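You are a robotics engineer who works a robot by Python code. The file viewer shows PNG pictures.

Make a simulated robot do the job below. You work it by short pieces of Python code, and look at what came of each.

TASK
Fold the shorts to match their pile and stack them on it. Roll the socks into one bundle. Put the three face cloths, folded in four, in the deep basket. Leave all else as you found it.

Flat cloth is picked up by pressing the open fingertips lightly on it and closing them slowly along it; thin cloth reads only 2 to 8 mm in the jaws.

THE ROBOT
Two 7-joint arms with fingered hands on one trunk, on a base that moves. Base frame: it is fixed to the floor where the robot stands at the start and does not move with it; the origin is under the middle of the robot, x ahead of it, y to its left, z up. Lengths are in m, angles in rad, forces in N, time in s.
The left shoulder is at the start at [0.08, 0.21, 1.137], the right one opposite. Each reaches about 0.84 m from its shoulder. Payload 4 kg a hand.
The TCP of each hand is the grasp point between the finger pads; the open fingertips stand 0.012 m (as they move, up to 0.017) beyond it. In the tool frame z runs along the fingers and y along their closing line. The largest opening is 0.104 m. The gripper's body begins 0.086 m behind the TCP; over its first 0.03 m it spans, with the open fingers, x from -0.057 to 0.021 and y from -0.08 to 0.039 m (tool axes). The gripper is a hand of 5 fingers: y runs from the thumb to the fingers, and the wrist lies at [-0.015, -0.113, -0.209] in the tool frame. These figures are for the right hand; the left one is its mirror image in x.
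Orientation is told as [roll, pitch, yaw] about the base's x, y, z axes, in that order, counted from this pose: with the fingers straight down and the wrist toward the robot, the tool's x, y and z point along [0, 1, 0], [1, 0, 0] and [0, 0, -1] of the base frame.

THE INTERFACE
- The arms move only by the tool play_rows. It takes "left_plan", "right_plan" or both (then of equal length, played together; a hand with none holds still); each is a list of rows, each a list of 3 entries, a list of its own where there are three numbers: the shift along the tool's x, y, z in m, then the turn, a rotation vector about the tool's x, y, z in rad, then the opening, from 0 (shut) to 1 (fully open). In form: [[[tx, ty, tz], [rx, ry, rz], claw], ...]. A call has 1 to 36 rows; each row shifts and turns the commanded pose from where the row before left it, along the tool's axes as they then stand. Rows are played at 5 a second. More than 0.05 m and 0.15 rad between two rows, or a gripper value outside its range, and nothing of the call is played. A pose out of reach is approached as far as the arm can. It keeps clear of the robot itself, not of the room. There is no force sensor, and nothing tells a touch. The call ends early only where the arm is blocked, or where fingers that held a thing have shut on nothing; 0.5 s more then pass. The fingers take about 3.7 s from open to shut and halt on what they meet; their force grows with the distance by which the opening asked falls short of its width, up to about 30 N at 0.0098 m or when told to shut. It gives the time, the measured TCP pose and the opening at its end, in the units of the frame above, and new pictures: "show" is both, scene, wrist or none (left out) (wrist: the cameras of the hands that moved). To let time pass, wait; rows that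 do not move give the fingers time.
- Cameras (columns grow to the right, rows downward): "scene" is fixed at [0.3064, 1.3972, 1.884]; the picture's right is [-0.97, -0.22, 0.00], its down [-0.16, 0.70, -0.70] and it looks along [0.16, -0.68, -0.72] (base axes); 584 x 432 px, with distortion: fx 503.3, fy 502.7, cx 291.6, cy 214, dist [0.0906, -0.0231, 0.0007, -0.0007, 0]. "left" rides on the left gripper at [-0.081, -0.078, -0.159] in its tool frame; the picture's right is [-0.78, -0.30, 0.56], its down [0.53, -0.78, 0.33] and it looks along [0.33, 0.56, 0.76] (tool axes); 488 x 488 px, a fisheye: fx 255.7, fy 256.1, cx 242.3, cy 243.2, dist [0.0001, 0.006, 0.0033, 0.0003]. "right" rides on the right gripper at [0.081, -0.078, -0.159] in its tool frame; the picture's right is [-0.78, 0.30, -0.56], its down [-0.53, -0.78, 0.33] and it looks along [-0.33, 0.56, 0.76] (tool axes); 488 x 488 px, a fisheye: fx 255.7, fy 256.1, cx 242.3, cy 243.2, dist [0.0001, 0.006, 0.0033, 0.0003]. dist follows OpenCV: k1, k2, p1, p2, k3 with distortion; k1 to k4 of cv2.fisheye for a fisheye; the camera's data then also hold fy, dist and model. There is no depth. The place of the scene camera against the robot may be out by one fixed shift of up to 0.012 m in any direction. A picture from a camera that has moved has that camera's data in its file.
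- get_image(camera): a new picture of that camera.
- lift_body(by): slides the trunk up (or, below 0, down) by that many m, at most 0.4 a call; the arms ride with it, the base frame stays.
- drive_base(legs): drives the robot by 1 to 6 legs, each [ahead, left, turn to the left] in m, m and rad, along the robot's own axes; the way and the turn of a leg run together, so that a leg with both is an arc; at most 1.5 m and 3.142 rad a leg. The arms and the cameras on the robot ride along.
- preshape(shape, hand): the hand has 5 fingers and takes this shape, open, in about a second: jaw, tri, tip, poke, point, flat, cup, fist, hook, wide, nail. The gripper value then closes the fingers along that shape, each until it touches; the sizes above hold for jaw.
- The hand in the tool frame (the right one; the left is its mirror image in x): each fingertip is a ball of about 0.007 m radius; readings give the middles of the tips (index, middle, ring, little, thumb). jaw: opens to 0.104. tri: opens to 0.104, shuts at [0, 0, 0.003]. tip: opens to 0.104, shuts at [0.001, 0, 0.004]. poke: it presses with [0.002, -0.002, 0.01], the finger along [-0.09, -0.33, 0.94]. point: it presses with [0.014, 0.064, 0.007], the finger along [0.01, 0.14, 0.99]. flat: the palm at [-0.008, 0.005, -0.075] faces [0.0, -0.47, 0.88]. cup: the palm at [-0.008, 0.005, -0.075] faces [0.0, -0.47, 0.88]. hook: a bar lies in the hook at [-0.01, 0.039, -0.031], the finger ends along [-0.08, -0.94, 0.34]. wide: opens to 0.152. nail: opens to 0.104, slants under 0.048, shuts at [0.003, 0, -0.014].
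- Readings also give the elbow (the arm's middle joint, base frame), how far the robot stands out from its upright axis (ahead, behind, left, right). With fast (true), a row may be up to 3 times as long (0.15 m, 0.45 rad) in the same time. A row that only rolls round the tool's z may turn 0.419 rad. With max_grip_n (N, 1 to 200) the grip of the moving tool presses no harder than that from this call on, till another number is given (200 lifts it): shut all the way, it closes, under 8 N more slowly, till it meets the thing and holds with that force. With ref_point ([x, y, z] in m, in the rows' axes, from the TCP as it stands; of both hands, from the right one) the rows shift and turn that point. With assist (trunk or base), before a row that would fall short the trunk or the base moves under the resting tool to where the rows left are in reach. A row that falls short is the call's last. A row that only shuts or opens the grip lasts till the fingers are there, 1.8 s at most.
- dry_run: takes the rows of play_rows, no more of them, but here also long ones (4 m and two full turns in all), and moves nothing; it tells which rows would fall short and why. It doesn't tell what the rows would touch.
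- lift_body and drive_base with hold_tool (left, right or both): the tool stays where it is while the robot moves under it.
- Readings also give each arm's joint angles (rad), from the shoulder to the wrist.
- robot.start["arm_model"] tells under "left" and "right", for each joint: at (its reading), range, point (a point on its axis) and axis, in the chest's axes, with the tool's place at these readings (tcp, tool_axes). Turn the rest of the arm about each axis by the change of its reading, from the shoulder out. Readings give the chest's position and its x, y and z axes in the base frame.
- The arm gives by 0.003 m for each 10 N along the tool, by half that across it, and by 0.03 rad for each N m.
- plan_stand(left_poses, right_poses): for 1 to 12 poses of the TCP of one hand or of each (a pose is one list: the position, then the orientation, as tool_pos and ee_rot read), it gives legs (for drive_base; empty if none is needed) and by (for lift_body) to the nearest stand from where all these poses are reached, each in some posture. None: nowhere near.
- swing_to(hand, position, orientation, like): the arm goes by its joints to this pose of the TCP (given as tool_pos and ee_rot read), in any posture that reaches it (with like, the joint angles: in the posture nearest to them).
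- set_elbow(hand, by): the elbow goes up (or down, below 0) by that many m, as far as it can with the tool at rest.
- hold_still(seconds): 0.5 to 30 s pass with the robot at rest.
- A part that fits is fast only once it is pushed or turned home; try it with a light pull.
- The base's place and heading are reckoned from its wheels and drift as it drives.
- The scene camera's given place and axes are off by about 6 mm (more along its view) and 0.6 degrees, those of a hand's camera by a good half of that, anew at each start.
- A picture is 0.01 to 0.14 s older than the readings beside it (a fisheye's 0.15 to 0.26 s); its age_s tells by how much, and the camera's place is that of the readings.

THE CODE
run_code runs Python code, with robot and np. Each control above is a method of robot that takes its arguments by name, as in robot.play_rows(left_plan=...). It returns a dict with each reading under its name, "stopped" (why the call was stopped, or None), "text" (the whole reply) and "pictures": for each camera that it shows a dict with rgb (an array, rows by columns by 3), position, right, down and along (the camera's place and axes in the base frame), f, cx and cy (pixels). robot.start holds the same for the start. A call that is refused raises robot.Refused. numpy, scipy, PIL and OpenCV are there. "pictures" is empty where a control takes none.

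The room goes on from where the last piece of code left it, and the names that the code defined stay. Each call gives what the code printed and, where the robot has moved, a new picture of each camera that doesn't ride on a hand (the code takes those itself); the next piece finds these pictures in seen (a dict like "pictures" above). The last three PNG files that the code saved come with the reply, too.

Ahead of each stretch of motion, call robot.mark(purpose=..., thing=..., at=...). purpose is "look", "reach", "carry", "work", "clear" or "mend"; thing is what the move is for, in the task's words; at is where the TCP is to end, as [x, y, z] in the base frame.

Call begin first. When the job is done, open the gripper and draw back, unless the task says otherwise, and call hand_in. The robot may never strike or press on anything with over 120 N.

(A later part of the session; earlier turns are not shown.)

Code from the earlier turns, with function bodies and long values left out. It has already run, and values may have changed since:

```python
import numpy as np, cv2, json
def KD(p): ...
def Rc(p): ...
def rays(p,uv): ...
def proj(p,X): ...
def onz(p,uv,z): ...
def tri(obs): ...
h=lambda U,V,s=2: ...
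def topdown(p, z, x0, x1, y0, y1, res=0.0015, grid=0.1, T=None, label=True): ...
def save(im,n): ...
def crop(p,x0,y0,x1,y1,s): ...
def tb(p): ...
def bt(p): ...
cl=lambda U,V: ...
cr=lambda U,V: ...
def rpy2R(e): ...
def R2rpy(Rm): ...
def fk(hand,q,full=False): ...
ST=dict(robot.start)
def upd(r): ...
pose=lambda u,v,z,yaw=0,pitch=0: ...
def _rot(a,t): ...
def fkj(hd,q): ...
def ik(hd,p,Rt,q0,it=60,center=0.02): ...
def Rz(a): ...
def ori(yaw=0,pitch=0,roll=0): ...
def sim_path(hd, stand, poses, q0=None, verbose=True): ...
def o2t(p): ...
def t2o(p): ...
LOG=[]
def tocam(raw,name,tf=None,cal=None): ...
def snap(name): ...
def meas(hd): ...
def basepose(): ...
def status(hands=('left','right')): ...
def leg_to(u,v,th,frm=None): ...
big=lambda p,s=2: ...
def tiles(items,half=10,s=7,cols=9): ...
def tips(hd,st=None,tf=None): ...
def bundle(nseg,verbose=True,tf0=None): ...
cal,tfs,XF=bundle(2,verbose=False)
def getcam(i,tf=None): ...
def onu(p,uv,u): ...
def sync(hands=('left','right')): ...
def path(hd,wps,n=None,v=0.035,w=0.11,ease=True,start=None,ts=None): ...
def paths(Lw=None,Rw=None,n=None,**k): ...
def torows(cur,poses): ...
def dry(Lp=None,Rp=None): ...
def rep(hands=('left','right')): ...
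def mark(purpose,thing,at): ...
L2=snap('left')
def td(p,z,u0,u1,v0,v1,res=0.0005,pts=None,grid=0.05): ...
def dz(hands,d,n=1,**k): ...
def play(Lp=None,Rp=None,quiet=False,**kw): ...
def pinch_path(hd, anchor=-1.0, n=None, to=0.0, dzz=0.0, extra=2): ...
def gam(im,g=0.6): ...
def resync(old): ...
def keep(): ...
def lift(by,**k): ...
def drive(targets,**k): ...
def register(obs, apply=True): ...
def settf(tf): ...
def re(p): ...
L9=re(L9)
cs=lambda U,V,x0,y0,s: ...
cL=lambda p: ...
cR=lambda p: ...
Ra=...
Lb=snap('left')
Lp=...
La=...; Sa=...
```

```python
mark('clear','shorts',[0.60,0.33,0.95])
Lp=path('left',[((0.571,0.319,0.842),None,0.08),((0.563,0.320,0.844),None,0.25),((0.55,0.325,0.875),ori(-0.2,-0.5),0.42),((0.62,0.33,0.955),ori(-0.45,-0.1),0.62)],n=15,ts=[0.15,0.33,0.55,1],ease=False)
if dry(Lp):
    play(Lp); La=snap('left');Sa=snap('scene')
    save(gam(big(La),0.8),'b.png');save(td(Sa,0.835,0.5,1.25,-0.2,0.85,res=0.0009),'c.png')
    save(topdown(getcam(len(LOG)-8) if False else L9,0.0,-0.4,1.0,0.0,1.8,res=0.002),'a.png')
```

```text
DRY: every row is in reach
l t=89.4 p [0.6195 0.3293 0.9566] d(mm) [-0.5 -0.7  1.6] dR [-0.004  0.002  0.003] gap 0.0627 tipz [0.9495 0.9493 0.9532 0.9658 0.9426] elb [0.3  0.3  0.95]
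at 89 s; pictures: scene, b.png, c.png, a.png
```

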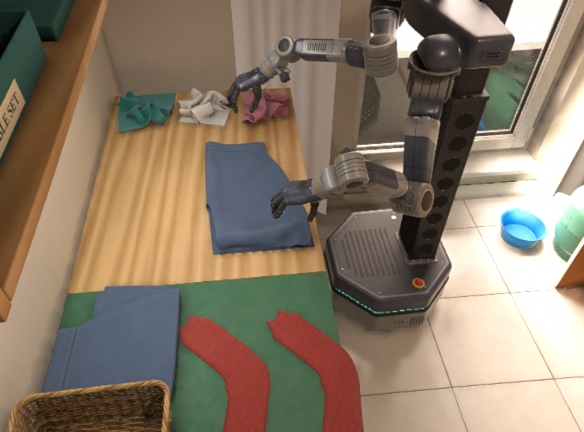

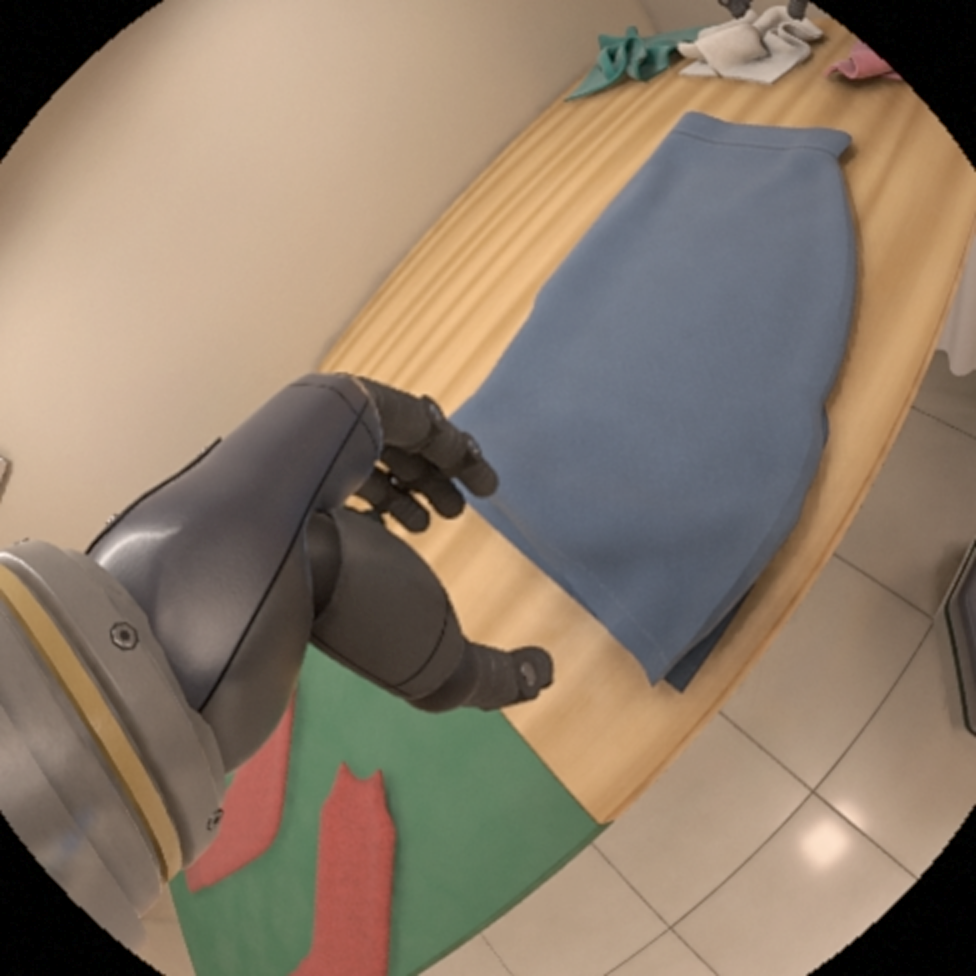

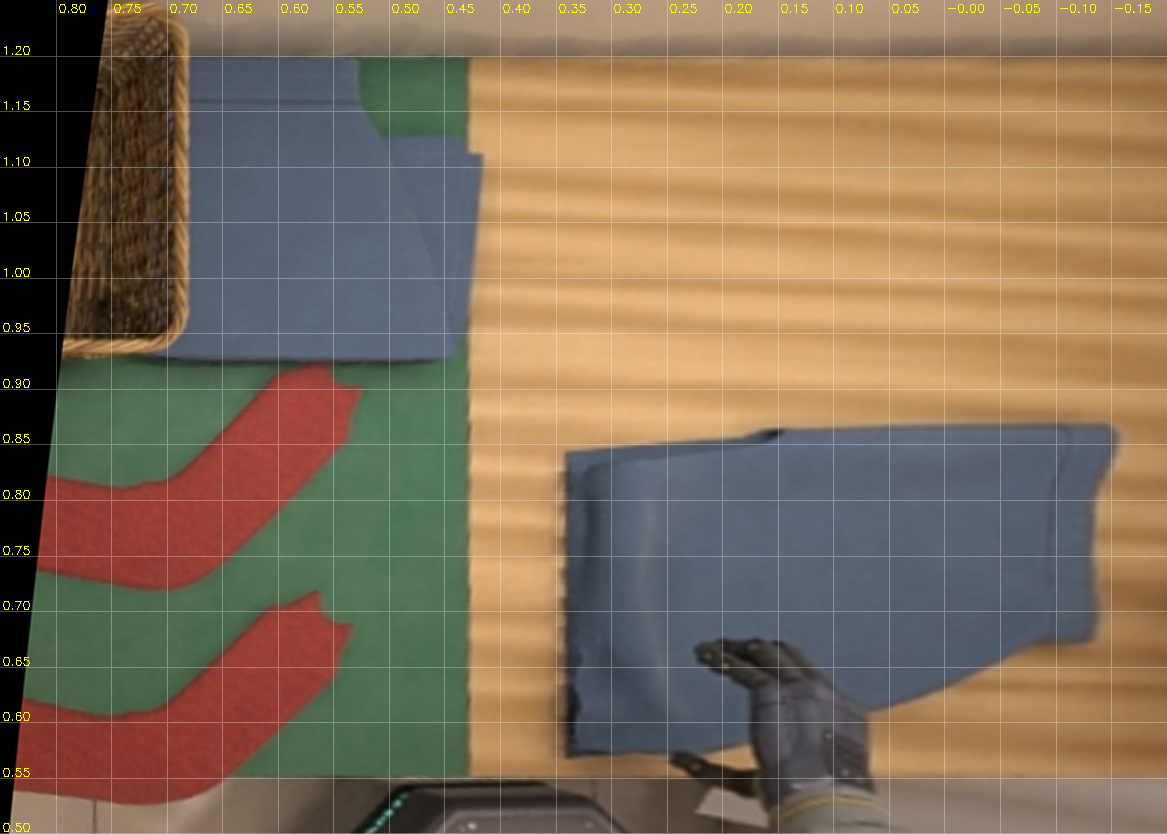

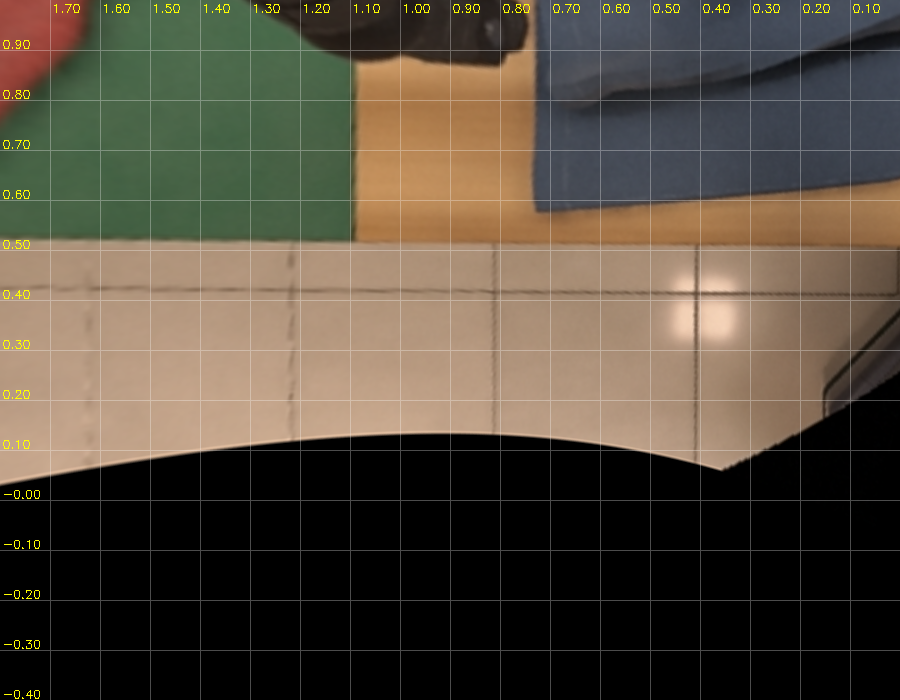

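```python
for i,e in enumerate(LOG):
    if e['name']!='scene': print(i,e['name'],e['st']['time_s'],end='; ')
ids=[i for i,e in enumerate(LOG) if e['name']=='left' and e['st']['time_s'] in(58.7,77.6)]; print(ids)
B1,B2=getcam(ids[0]),getcam(ids[1])
save(np.hstack([gam(crop(B1,0,160,110,290,6),0.7),gam(crop(B2,50,150,160,280,6),0.7)]),'a.png')
save(gam(crop(getcam(0),0,360,200,432,6),0.7),'b.png')
save(gam(crop(Sa,195,215,325,265,9),0.6),'c.png')
```

```text
1 left 0.0; 2 right 0.0; 3 left 2.8; 4 right 2.8; 6 left 6.7; 7 right 6.7; 8 left 9.2; 9 right 9.2; 10 left 12.9; 11 right 12.9; 13 left 18.3; 15 left 22.8; 16 left 25.2; 17 left 27.3; 18 right 27.3; 20 left 31.7; 21 right 31.7; 23 left 35.2; 24 right 35.2; 26 left 39.6; 27 right 39.6; 29 left 41.5; 30 right 41.5; 31 left 44.2; 32 right 44.2; 33 left 47.7; 34 left 50.8; 35 left 53.2; 36 right 53.2; 38 left 56.6; 39 left 58.7; 41 left 60.8; 42 left 63.9; 43 left 66.2; 44 right 66.2; 46 left 73.1; 47 right 73.1; 49 left 77.6; 50 right 77.6; 52 left 80.5; 53 left 83.5; 54 left 85.9; 56 left 89.4; [39, 49]
at 89 s; pictures: a.png, b.png, c.png
```

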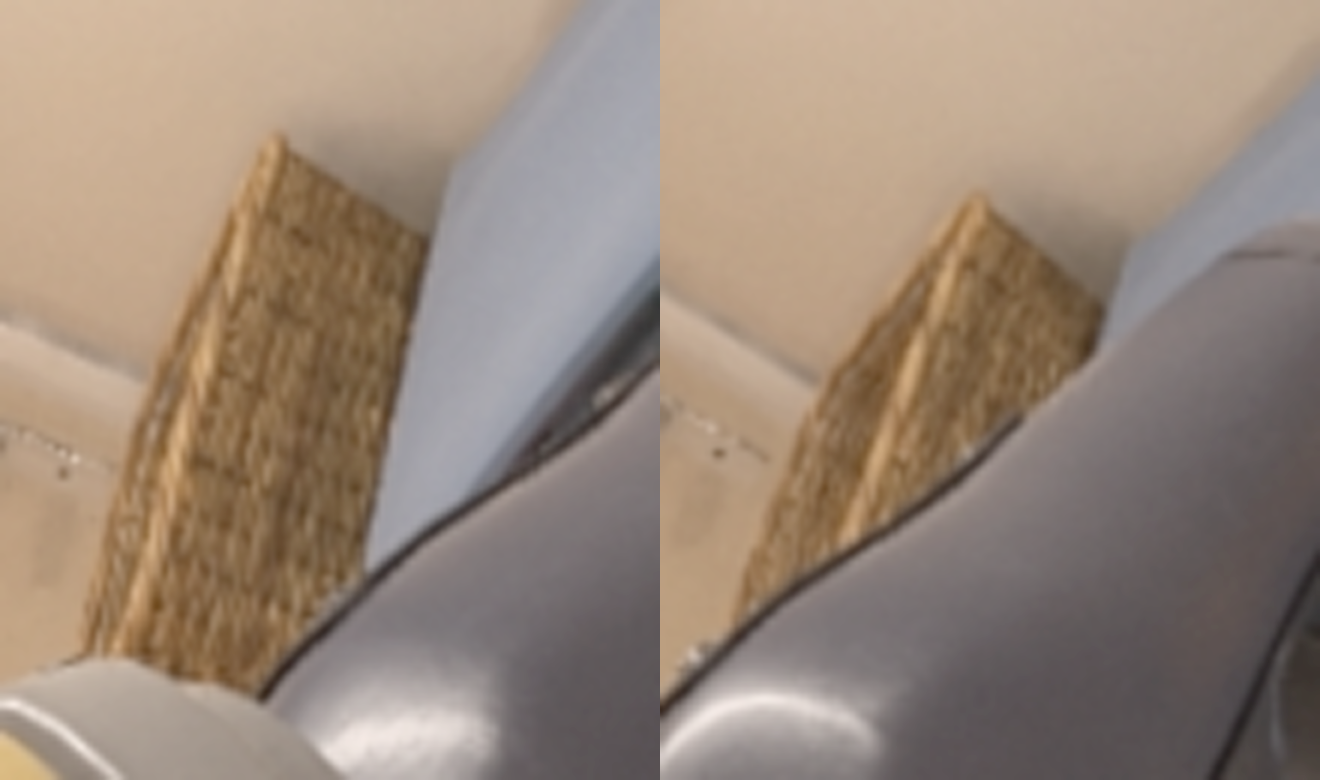

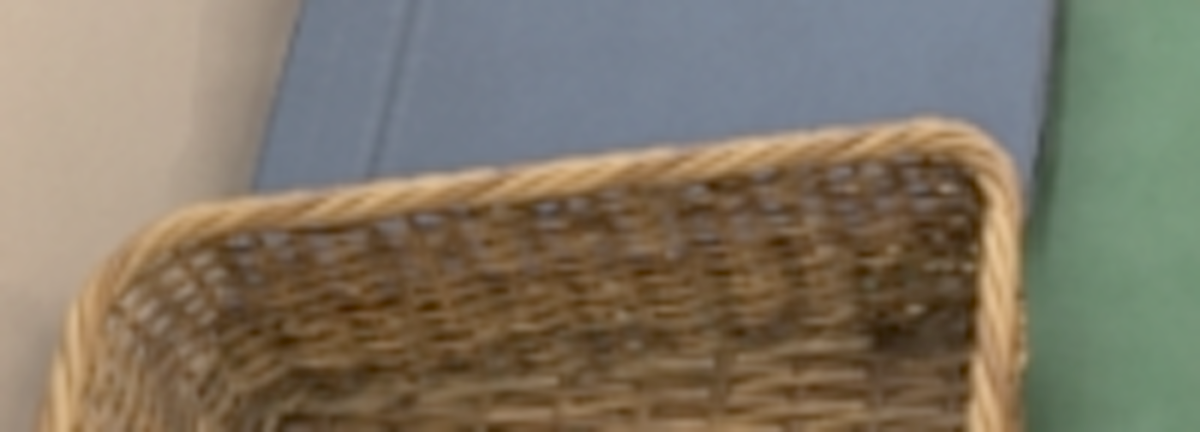

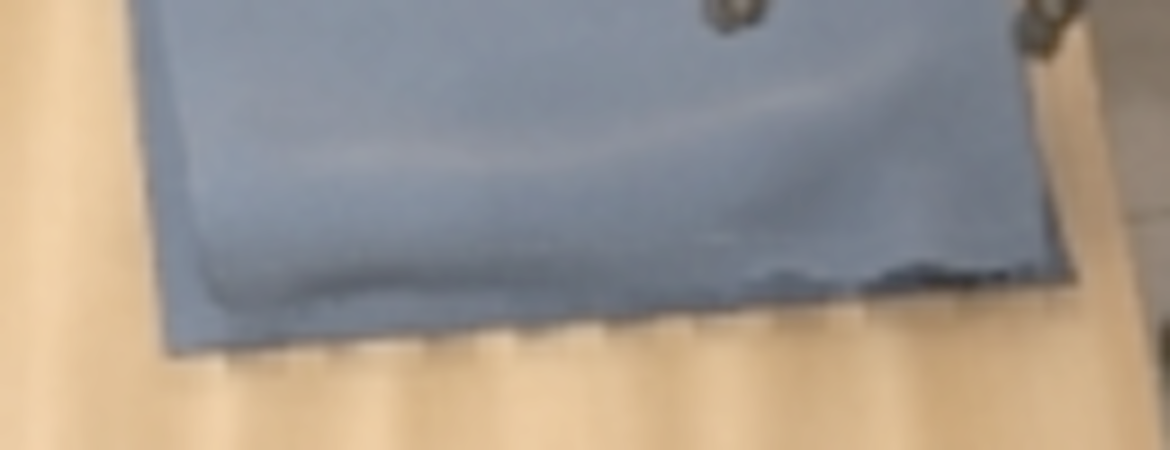

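```python
S0=getcam(0)
X,e=tri([(B1,cs(278,135,0,160,6)),(B2,cs(318,192,50,150,6)),(S0,cs(150,225,0,360,6))]); print('rim back right',X,e)
for uv in[(600,160),(940,118),(1020,230),(45,420)]: print(onz(S0,cs(*uv,0,360,6),X[2]))
print('pile far left',onz(B1,cs(455,160,0,160,6),0.845),onz(B2,cs(472,240,50,150,6),0.845),onz(B1,cs(368,565,0,160,6),0.845))
print('far rim',onz(B1,cs(150,390,0,160,6),X[2]),onz(B1,cs(85,640,0,160,6),X[2]),onz(B2,cs(165,395,50,150,6),X[2]))
print('near rim',onz(B1,cs(135,600,0,160,6),X[2]))
H=np.pi/2
stand=(0.33,0.50,-1.0,1.187)
sim_path('left',stand,[((0.83,0.129,z),ori(-H,0)) for z in(0.95,0.835,1.15)])
sim_path('right',stand,[((0.615,0.129,z),ori(-H,0)) for z in(0.95,0.835,1.15)],q0=robot.start['right_joint angles'])
stand=(0.35,0.55,0,1.187)
sim_path('left',stand,[((u,0.695,z),ori(0,pt)) for u,z,pt in((1.0,1.15,-0.5),(1.17,1.13,-1.0),(1.07,1.0,-0.8),(0.95,0.87,-0.65))])
sim_path('right',stand,[((u,0.48,z),ori(0,pt)) for u,z,pt in((1.0,1.15,-0.5),(1.17,1.13,-1.0),(1.07,1.0,-0.8),(0.95,0.87,-0.65))],q0=robot.start['right_joint angles'])
status()
```

```text
rim back right [1.1838 0.7368 0.9398] [0.0016, 0.0027, 0.0039]
[[1.0469 0.7364 0.9398]]
[[0.941  0.7355 0.9398]]
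[[0.9128 0.7761 0.9398]]
[[1.1945 0.7977 0.9398]]
pile far left [[1.2323 0.7389 0.845 ]] [[1.2248 0.7342 0.845 ]] [[0.988  0.7517 0.845 ]]
far rim [[1.1941 0.9513 0.9398]] [[1.0275 0.9455 0.9398]] [[1.1794 0.9323 0.9398]]
near rim [[0.937  0.7552 0.9398]]
left [0.83  0.129 0.95 ] err 0.000 0.00 q [ 0.67  0.93 -0.75  1.43  0.89 -1.48 -0.3 ] elbow [0.77 0.48 1.  ]
left [0.83  0.129 0.835] err 0.000 0.00 q [ 0.71  0.72 -0.84  1.32  0.81 -1.23 -0.45] elbow [0.73 0.51 0.95]
left [0.83  0.129 1.15 ] err 0.000 0.00 q [ 0.59  1.44 -0.62  1.27  1.13 -1.76 -0.14] elbow [0.82 0.44 1.13]
right [0.615 0.129 0.95 ] err 0.000 0.00 q [-1.38  0.97  0.91  1.49 -1.3  -1.59  0.74] elbow [0.41 0.42 1.01]
right [0.615 0.129 0.835] err 0.000 0.00 q [-1.42  0.76  1.01  1.38 -1.17 -1.42  0.95] elbow [0.37 0.42 0.96]
right [0.615 0.129 1.15 ] err 0.000 0.00 q [-1.26  1.47  0.71  1.33 -1.58 -1.82  0.5 ] elbow [0.48 0.41 1.14]
left [1.    0.695 1.15 ] err 0.000 0.00 q [ 0.37  1.17 -0.7   1.61  0.29 -1.43  0.53] elbow [0.68 0.87 1.06]
left [1.17  0.695 1.13 ] err 0.000 0.00 q [ 0.19  1.07 -0.62  0.99 -0.38 -0.44  0.88] elbow [0.68 0.82 1.03]
left [1.07  0.695 1.   ] err 0.000 0.00 q [ 0.36  0.69 -0.75  1.4  -0.3  -0.63  0.74] elbow [0.59 0.83 0.95]
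left [0.95  0.695 0.87 ] err 0.000 0.00 q [ 0.6   0.19 -0.87  1.65 -0.4  -0.55  0.56] elbow [0.46 0.79 0.89]
right [1.   0.48 1.15] err 0.000 0.00 q [-0.86  1.24  0.79  1.54 -0.75 -1.18 -0.29] elbow [0.6  0.56 1.08]
right [1.17 0.48 1.13] err 0.000 0.00 q [-0.56  1.15  0.78  0.91 -0.48 -0.2  -0.25] elbow [0.65 0.49 1.05]
right [1.07 0.48 1.  ] err 0.000 0.00 q [-0.81  0.79  0.87  1.32 -0.43 -0.41 -0.17] elbow [0.56 0.5  0.97]
right [0.95 0.48 0.87] err 0.000 0.00 q [-1.3   0.39  1.19  1.57 -0.57 -0.43  0.21] elbow [0.44 0.45 0.91]
t 89.4 stopped None base [ 0.1691 -0.0914  0.0162  1.1867]
  left [0.6195 0.3293 0.9566] rpy [-0.005 -0.1   -0.447] gap 0.0627 elbow [0.3  0.3  0.95] q [ 1.2   0.74 -0.54  1.65  1.05 -1.72 -0.69]
  right [ 0.7301 -0.1609  0.9501] rpy [ 0.007 -0.206  0.099] gap 0.0363 elbow [ 0.35 -0.01  1.2 ] q [-1.18  1.59  1.79  1.79 -0.78 -0.8  -1.09]
at 89 s; pictures: none, as the robot has not moved
```

```python
mark('reach','shorts',[0.807,0.129,0.835])
drive([(0.325,0.50,-0.95)]); status()
La=snap('left');Ra=snap('right');Sa=snap('scene')
save(gam(big(La),0.8),'a.png');save(gam(big(Ra),0.8),'b.png')
```

```text
{'cut short': 'leg 1'}
t 93.2 stopped None base [ 0.3197  0.4768 -0.9388  1.1867]
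  left [0.9232 0.354  0.957 ] rpy [-0.002 -0.103 -1.402] gap 0.0627 elbow [0.72 0.6  0.95] q [ 1.2   0.73 -0.54  1.65  1.05 -1.72 -0.69]
  right [ 0.5874 -0.0202  0.9501] rpy [ 0.009 -0.206 -0.856] gap 0.0363 elbow [0.49 0.38 1.2 ] q [-1.18  1.59  1.79  1.79 -0.78 -0.8  -1.09]
at 93 s; pictures: scene, a.png, b.png
```

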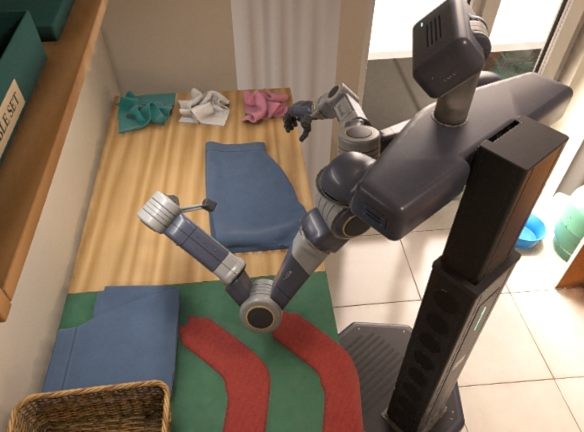

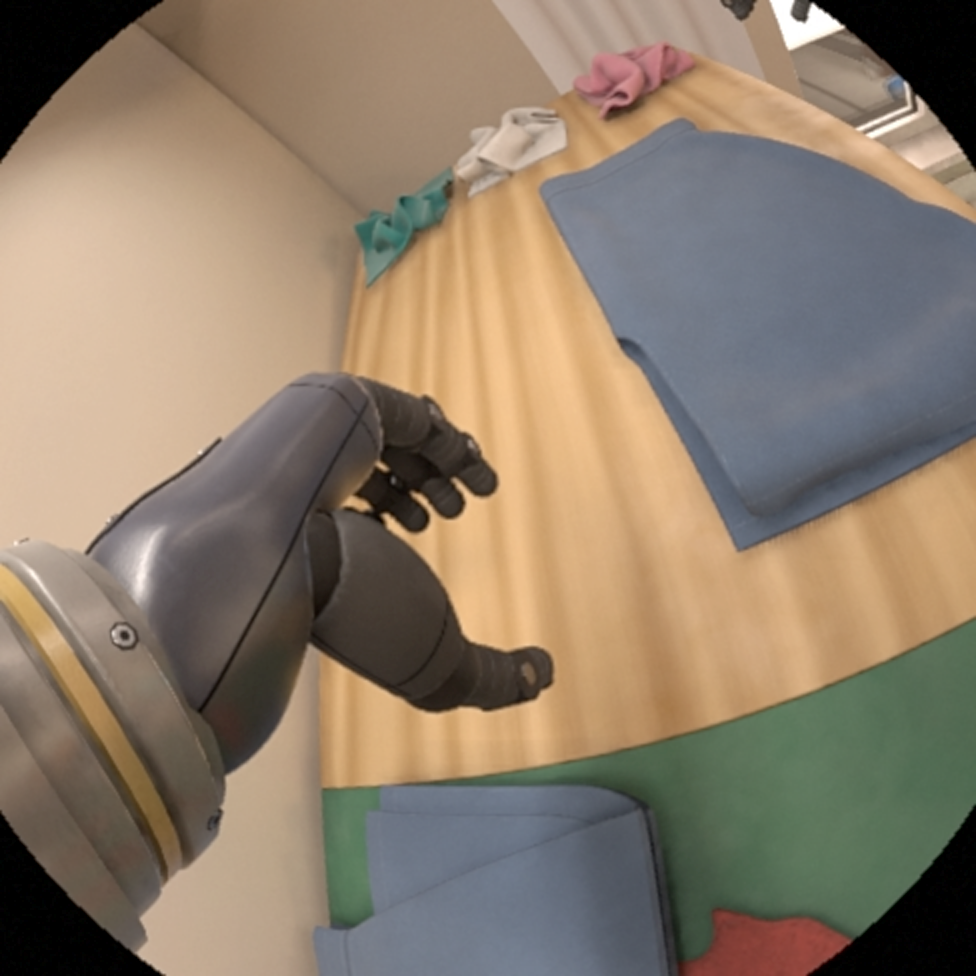

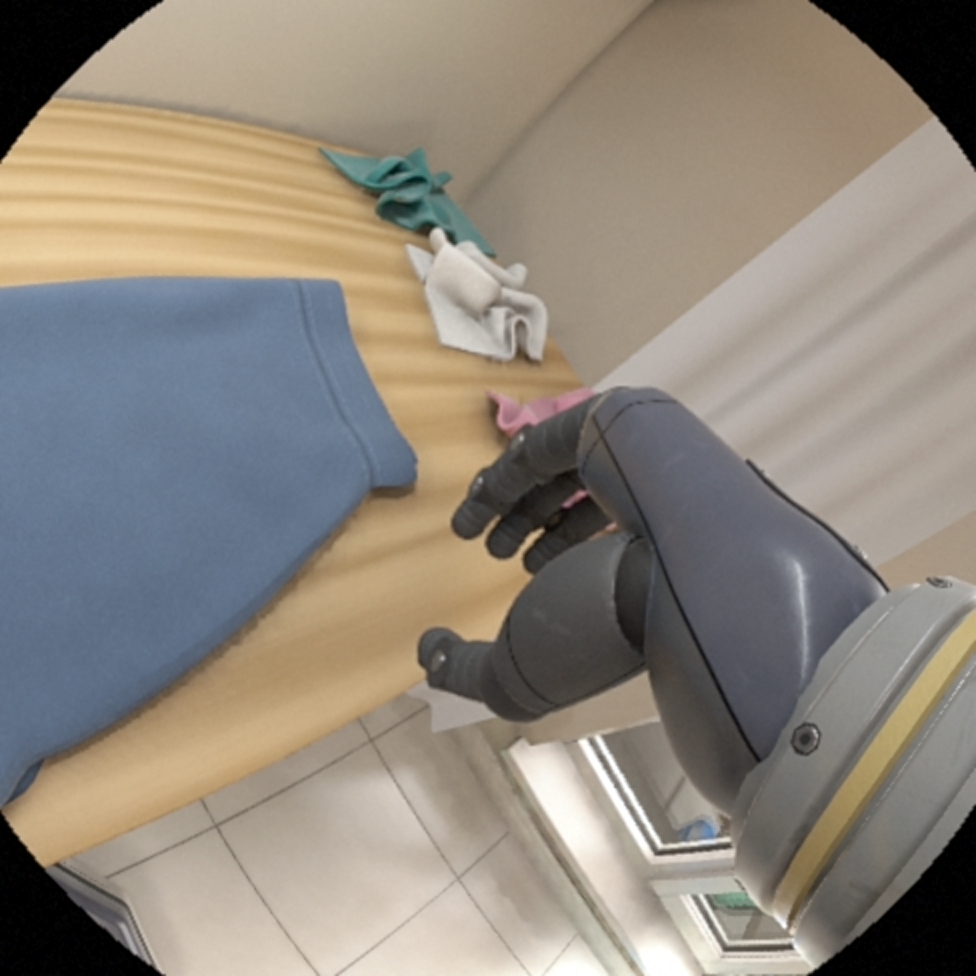

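```python
print('\n'.join(l for l in ST['text'].split('\n') if not any(x in l for x in('fingertips','joint angles','chest','shape'))))
obs=[(La,h(322,788),XF['matf']),(La,h(367,287),XF['gc']),(Ra,h(319,149),XF['gc']),(Ra,h(440,344),XF['wc']),(La,h(713,911),XF['s1']),(La,h(381,787),np.array([1.1084,0.4195,0.8395]))]
save(tiles([(str(i),p['rgb'],uv) for i,(p,uv,X) in enumerate(obs)],cols=6),'c.png')
register(obs); La=re(La);Ra=re(Ra); status()
save(np.hstack([td(La,0.83,0.52,0.95,-0.2,0.4,res=0.001),td(Ra,0.83,0.52,0.95,-0.2,0.4,res=0.001)]),'a.png')
```

```text
time_s: 93.2
left_tool_pos: [0.7629, 0.6221, 0.957]
left_ee_rot: [-0.002, -0.103, -1.077]
left_finger_gap: 0.0627
left_elbow: [0.491, 0.787, 0.952]
right_tool_pos: [0.5641, 0.1603, 0.9501]
right_ee_rot: [0.009, -0.206, -0.531]
right_finger_gap: 0.0363
right_elbow: [0.342, 0.508, 1.196]
trunk travel left (down, up): [-0.562, 0.278]
robot x, y, heading: [0.1518, 0.5459, -0.614]
stands out: [0.62, 0.27, 0.54, 0.29]
cut short: leg 1
reg [ 0.005  -0.0005  0.0079] res [ 0.8  0.2  0.8 -0.  -0.2 -0.3  0.2 -0.2 -1.  -0.2  1.4  0. ]
t 93.2 stopped None base [ 0.3189  0.4765 -0.9467  1.1867]
  left [0.9214 0.3489 0.957 ] rpy [-0.002 -0.103 -1.41 ] gap 0.0627 elbow [0.72 0.59 0.95] q [ 1.2   0.73 -0.54  1.65  1.05 -1.72 -0.69]
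  right [ 0.5826 -0.0227  0.9501] rpy [ 0.009 -0.206 -0.864] gap 0.0363 elbow [0.49 0.38 1.2 ] q [-1.18  1.59  1.79  1.79 -0.78 -0.8  -1.09]
at 93 s; pictures: c.png, a.png
```

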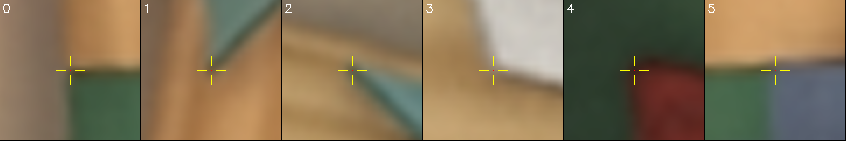

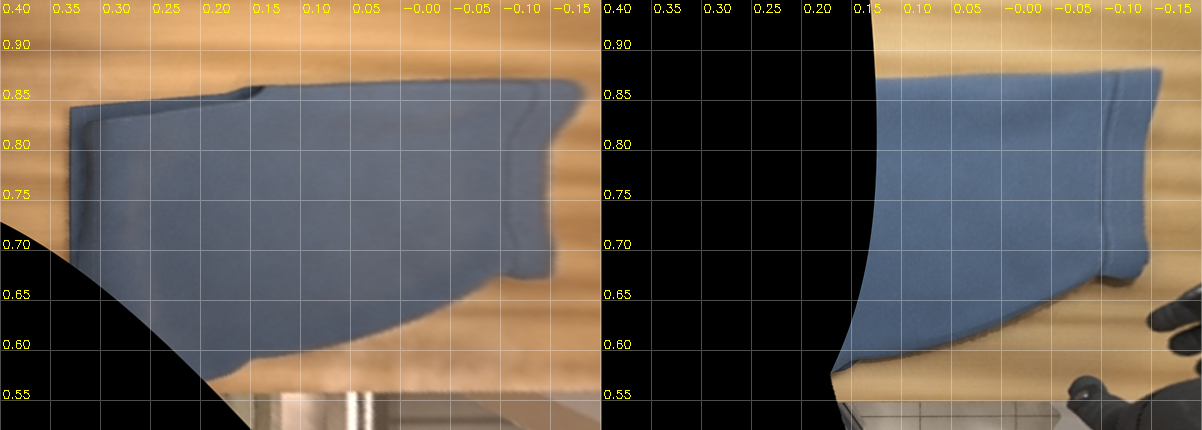

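```python
OL=ori(-H-0.18,-0.025,-0.07); OR=ori(-H+0.18,-0.02,0.07)
Lp,Rp=paths([((0.82,0.15,0.91),OL,0.62),((0.808,0.127,0.86),OL,0.62)],[((0.61,0.11,0.91),OR,0.62),((0.618,0.127,0.86),OR,0.62)],n=13)
if dry(Lp+[(np.array([0.808,0.127,0.83]),OL,0.62)],Rp+[(np.array([0.618,0.127,0.83]),OR,0.62)]):
    play(Lp,Rp); status()
    La=snap('left');Ra=snap('right')
    save(gam(big(La),0.8),'a.png');save(gam(big(Ra),0.8),'b.png')
```

```text
DRY: every row is in reach
l t=98.0 p [0.8082 0.1274 0.8621] d(mm) [0.2 0.4 2.1] dR [-0.002  0.005  0.001] gap 0.0627 tipz [0.8527 0.8512 0.854  0.8655 0.8509] elb [0.76 0.51 0.99]
r t=98.0 p [0.6176 0.1275 0.861 ] d(mm) [-0.4  0.5  1. ] dR [-0.001 -0.009  0.   ] gap 0.0627 tipz [0.8516 0.8506 0.8522 0.8633 0.8496] elb [0.41 0.49 1.13]
t 98.0 stopped None base [ 0.3189  0.4766 -0.9467  1.1861]
  left [0.8082 0.1274 0.8621] rpy [-0.075 -0.028 -1.75 ] gap 0.0627 elbow [0.76 0.51 0.99] q [ 0.77  0.88 -1.03  1.32  1.15 -1.25 -0.55]
  right [0.6176 0.1275 0.861 ] rpy [ 0.079 -0.023 -1.391] gap 0.0627 elbow [0.41 0.49 1.13] q [-1.63  1.36  1.81  1.61 -1.64 -0.72  0.6 ]
at 98 s; pictures: scene, a.png, b.png
```

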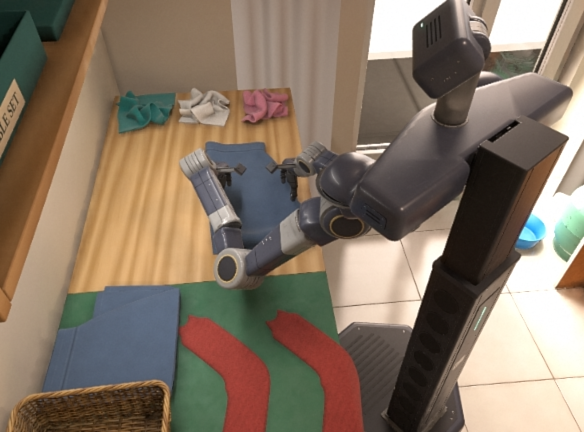

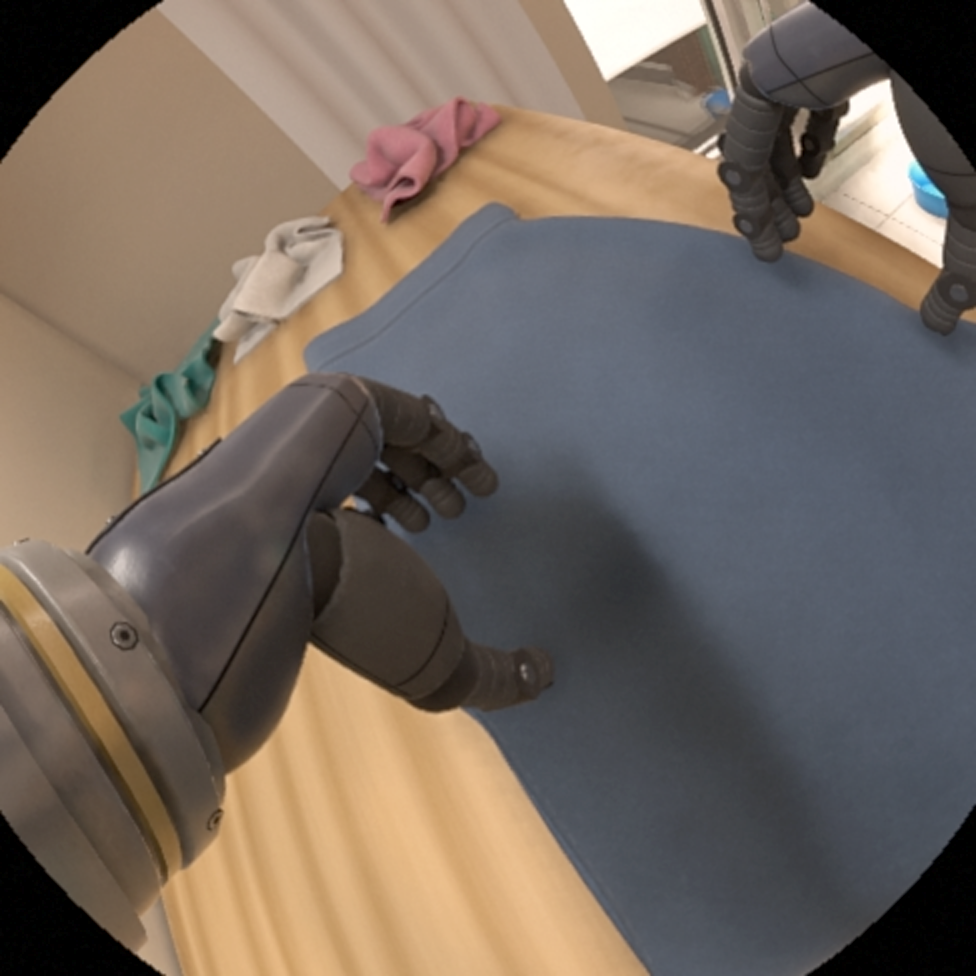

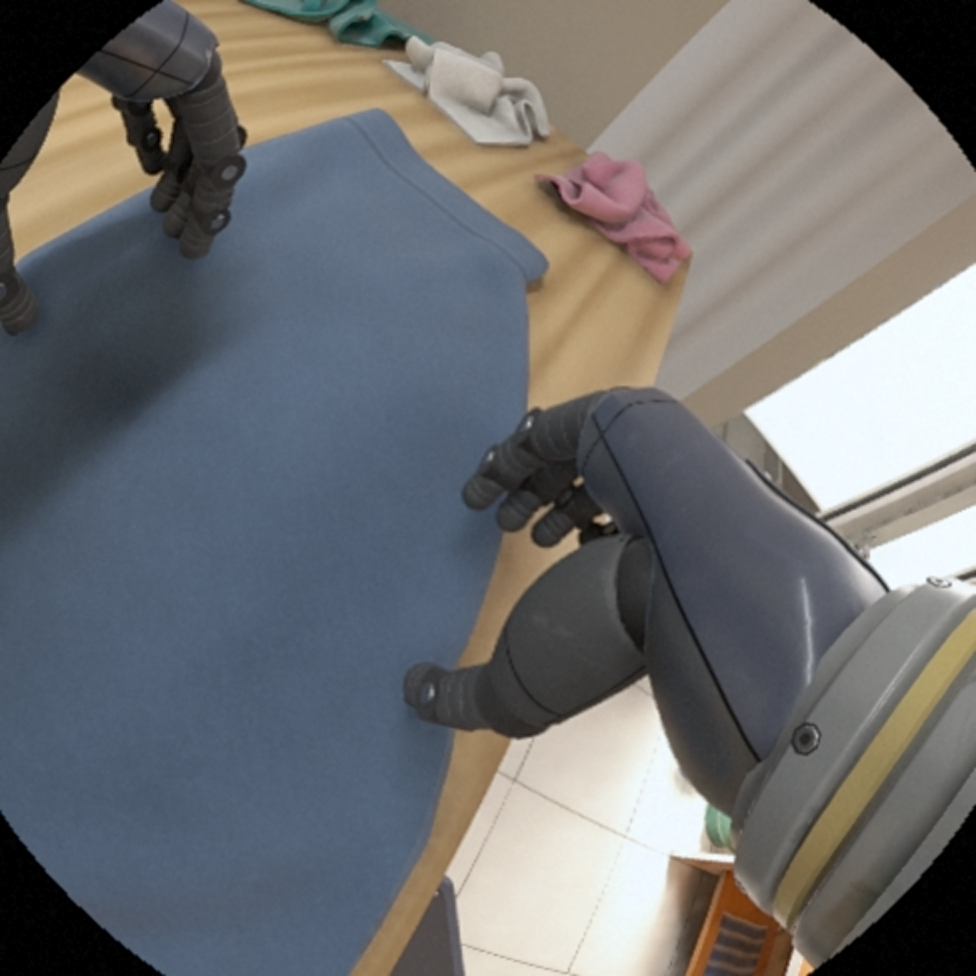

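```python
mark('work','shorts',[0.808,0.127,0.835])
play(*paths([((0.808,0.127,0.8285),None,0.62)],[((0.621,0.127,0.829),None,0.62)],n=4))
print(ST['left_fingertips'],ST['right_fingertips'])
pl,pr=pinch_path('left',anchor=0),pinch_path('right',anchor=0)
play(pl[:7],pr[:7],max_grip_n=16); print(ST['left_fingertips'],ST['right_fingertips'])
La=snap('left');Ra=snap('right');Sa=snap('scene')
save(gam(big(La),0.8),'a.png');save(gam(big(Ra),0.8),'b.png');save(crop(Sa,180,120,340,270,6),'c.png')
```

```text
l t=99.1 p [0.8078 0.1278 0.8354] d(mm) [-0.2  0.8  6.9] dR [-0.003  0.003  0.001] gap 0.063 tipz [0.8258 0.8245 0.8274 0.8389 0.8242] elb [0.75 0.51 0.98]
r t=99.1 p [0.6199 0.1273 0.8354] d(mm) [-1.1  0.3  6.4] dR [-0.001 -0.012  0.002] gap 0.0624 tipz [0.826  0.8254 0.8265 0.8376 0.824 ] elb [0.42 0.49 1.12]
[[-0.0058, 0.039, 0.0041], [0.0109, 0.0391, 0.0042], [0.0272, 0.0396, 0.0002], [0.0422, 0.0411, -0.0124], [-0.0004, -0.0396, 0.0031]] [[0.0055, 0.0384, 0.0037], [-0.0108, 0.0398, 0.003], [-0.0284, 0.039, 0.0005], [-0.0432, 0.0414, -0.0118], [-0.0006, -0.0398, 0.0034]]
l t=102.4 p [0.8076 0.1266 0.835 ] d(mm) [-0.4 -0.4  6.5] dR [-0.009  0.004  0.001] gap 0.0307 tipz [0.825  0.8242 0.8272 0.8378 0.8247] elb [0.75 0.52 0.98]
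r t=102.4 p [0.6212 0.126  0.8352] d(mm) [ 0.2 -1.   6.2] dR [-0.009 -0.014  0.002] gap 0.0294 tipz [0.8257 0.8245 0.8272 0.838  0.8261] elb [0.41 0.49 1.11]
[[-0.0055, 0.0224, 0.0042], [0.0108, 0.0236, 0.0039], [0.0276, 0.0229, -0.0004], [0.043, 0.0253, -0.012], [0.0005, -0.0197, 0.0026]] [[0.0068, 0.0215, 0.0037], [-0.0107, 0.0232, 0.0036], [-0.028, 0.0246, -0.0005], [-0.0427, 0.0259, -0.0125], [0.0013, -0.0188, 0.0016]]
at 103 s; pictures: scene, a.png, b.png, c.png
```

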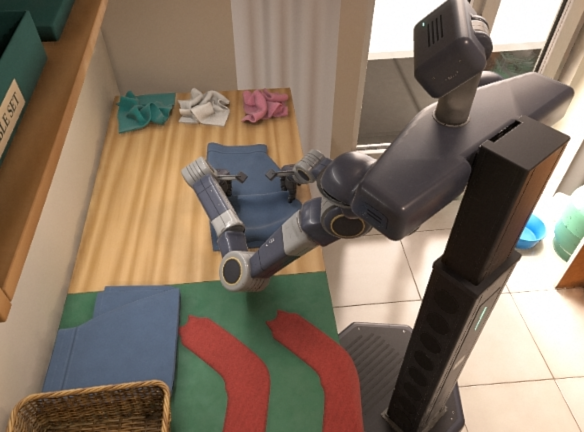

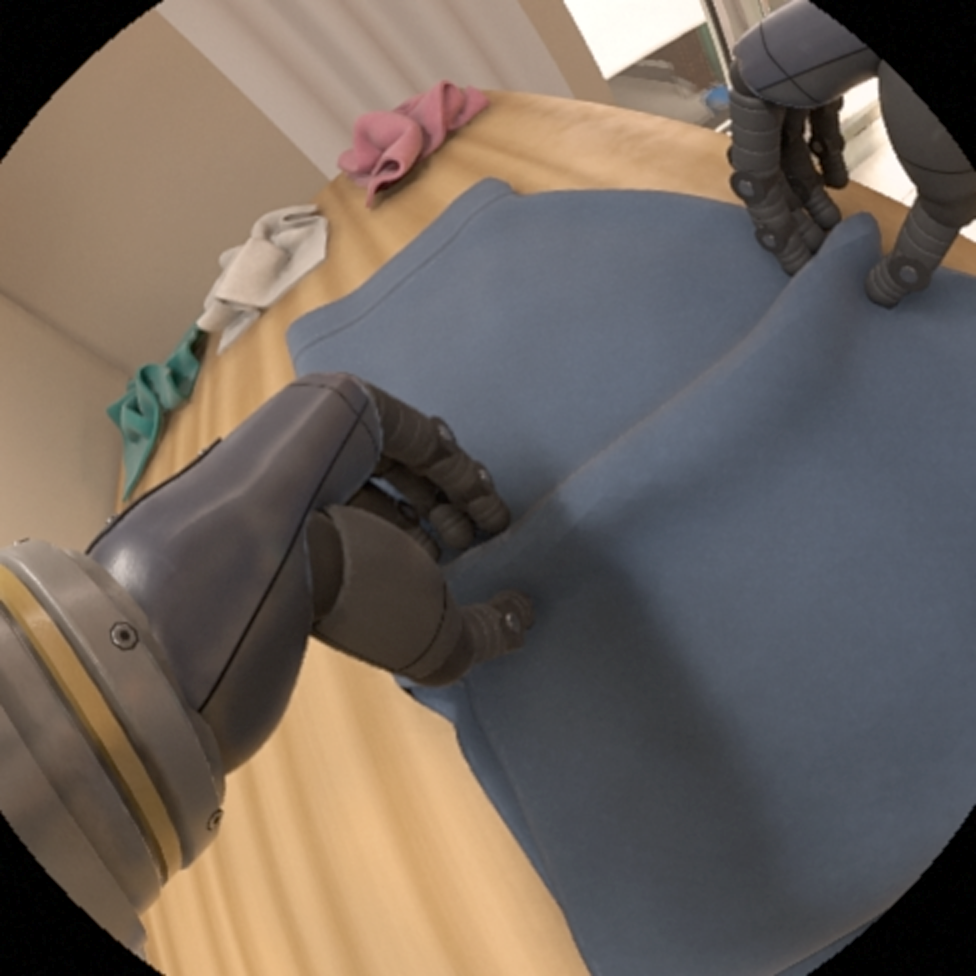

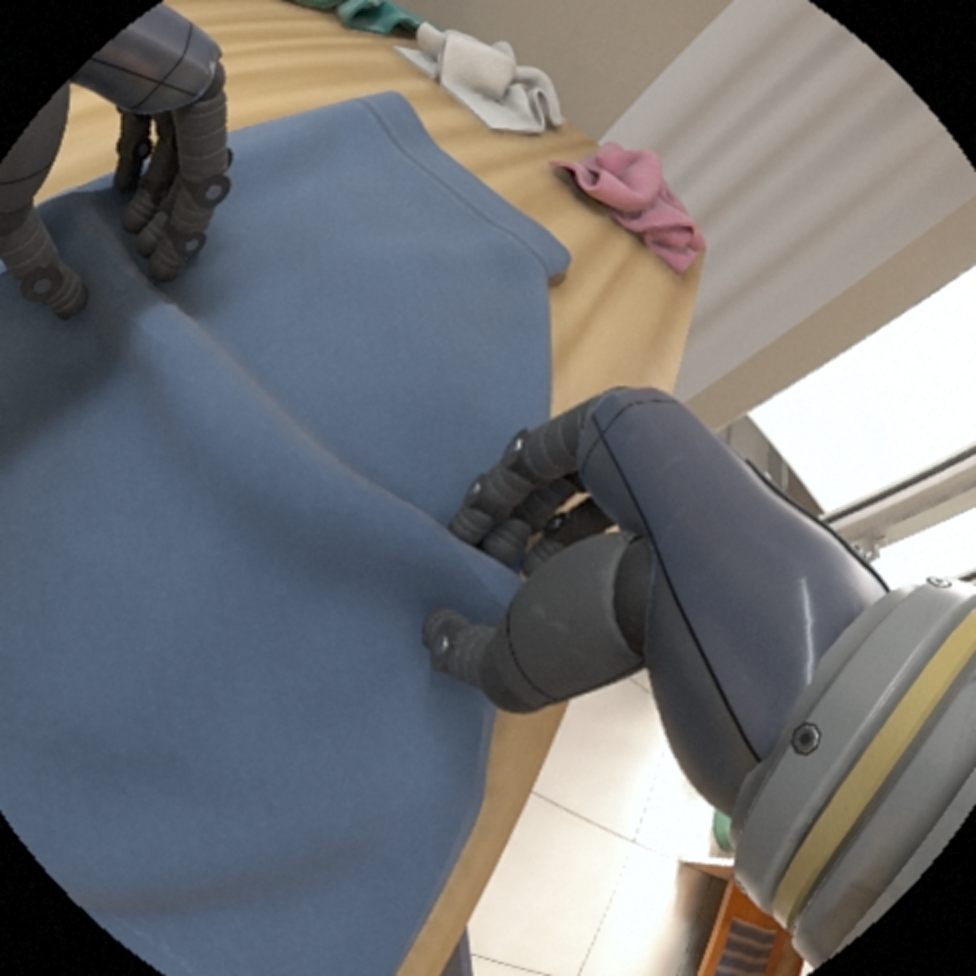

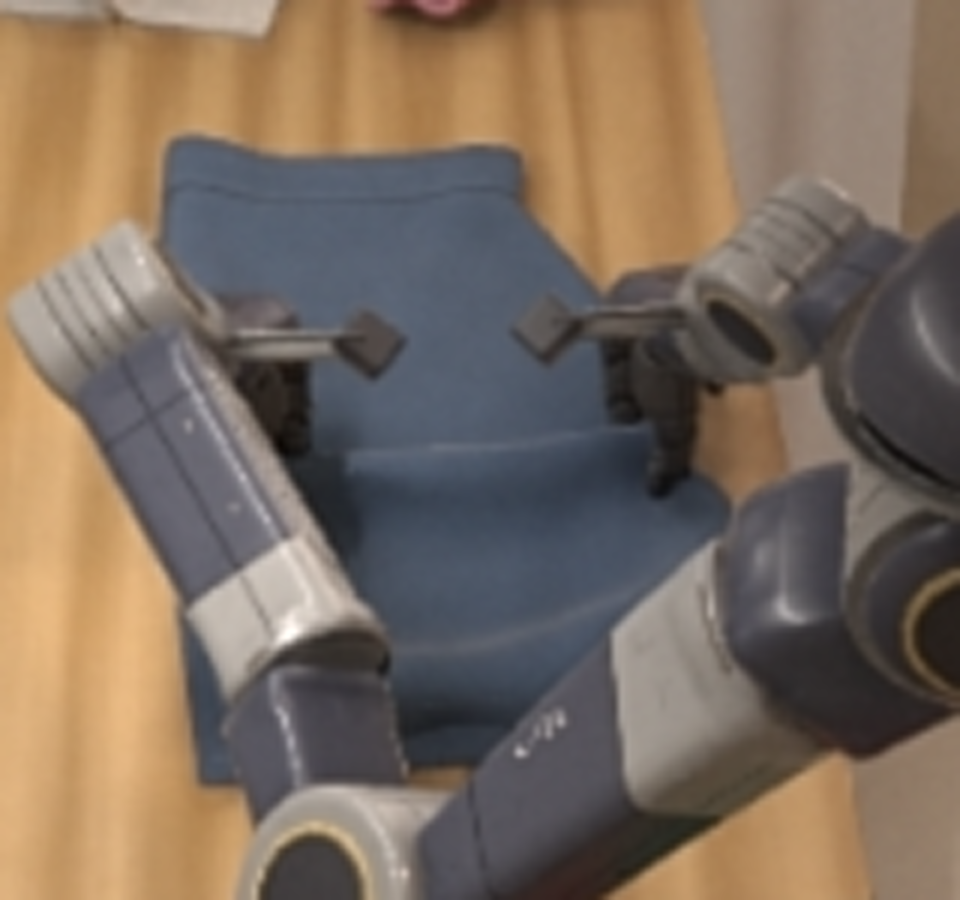

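```python
play(pl[7:],pr[7:],max_grip_n=16); print(ST['left_fingertips'],ST['right_fingertips'])
Lb=snap('left');Rb=snap('right')
mark('carry','shorts',[0.95,0.67,0.87])
play(*paths([((0.809,0.127,0.93),None,0)],[((0.620,0.127,0.93),None,0)],n=7),max_grip_n=18); print(ST['left_fingertips'],ST['right_fingertips'])
La=snap('left');Ra=snap('right');Sa=snap('scene')
save(np.hstack([gam(big(Lb,1.3),0.8),gam(big(Rb,1.3),0.8)]),'a.png');save(np.hstack([gam(big(La,1.3),0.8),gam(big(Ra,1.3),0.8)]),'b.png');save(crop(Sa,180,120,340,270,6),'c.png')
```

```text
l t=106.1 p [0.807  0.1263 0.835 ] d(mm) [-1.  -0.7  6.5] dR [-0.011  0.004 -0.003] gap 0.0129 tipz [0.8264 0.8238 0.8253 0.8376 0.8265] elb [0.75 0.52 0.98]
r t=106.1 p [0.6218 0.1259 0.8351] d(mm) [ 0.8 -1.1  6.1] dR [-0.011 -0.014  0.004] gap 0.0132 tipz [0.8253 0.8246 0.8259 0.8372 0.828 ] elb [0.41 0.49 1.11]
[[-0.0057, 0.0119, 0.0025], [0.0112, 0.0152, 0.004], [0.0287, 0.0103, 0.001], [0.0423, 0.0107, -0.0123], [-0.0029, -0.0061, 0.0015]] [[0.0061, 0.0129, 0.0037], [-0.012, 0.0129, 0.003], [-0.0276, 0.0095, 0.0003], [-0.0427, 0.0099, -0.0123], [0.0017, -0.0068, 0.0]]
l t=108.1 p [0.808  0.1272 0.932 ] d(mm) [-1.   0.2  2. ] dR [-0.002  0.007 -0.003] gap 0.0089 tipz [0.9217 0.9217 0.9222 0.9332 0.9238] elb [0.78 0.5  1.01]
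r t=108.1 p [0.6204 0.1277 0.9322] d(mm) [0.4 0.7 2.2] dR [-0.001 -0.01   0.002] gap 0.0066 tipz [0.9222 0.9201 0.9227 0.934  0.9241] elb [0.42 0.5  1.17]
[[-0.0048, 0.0122, 0.004], [0.0112, 0.0112, 0.0028], [0.0273, 0.0073, 0.0009], [0.0427, 0.0075, -0.0113], [-0.0014, -0.0058, 0.0011]] [[0.0052, 0.0118, 0.0037], [-0.0114, 0.0094, 0.0044], [-0.0278, 0.0057, 0.0004], [-0.0431, 0.0067, -0.0121], [0.0025, -0.0069, 0.0011]]
at 108 s; pictures: scene, a.png, b.png, c.png
```

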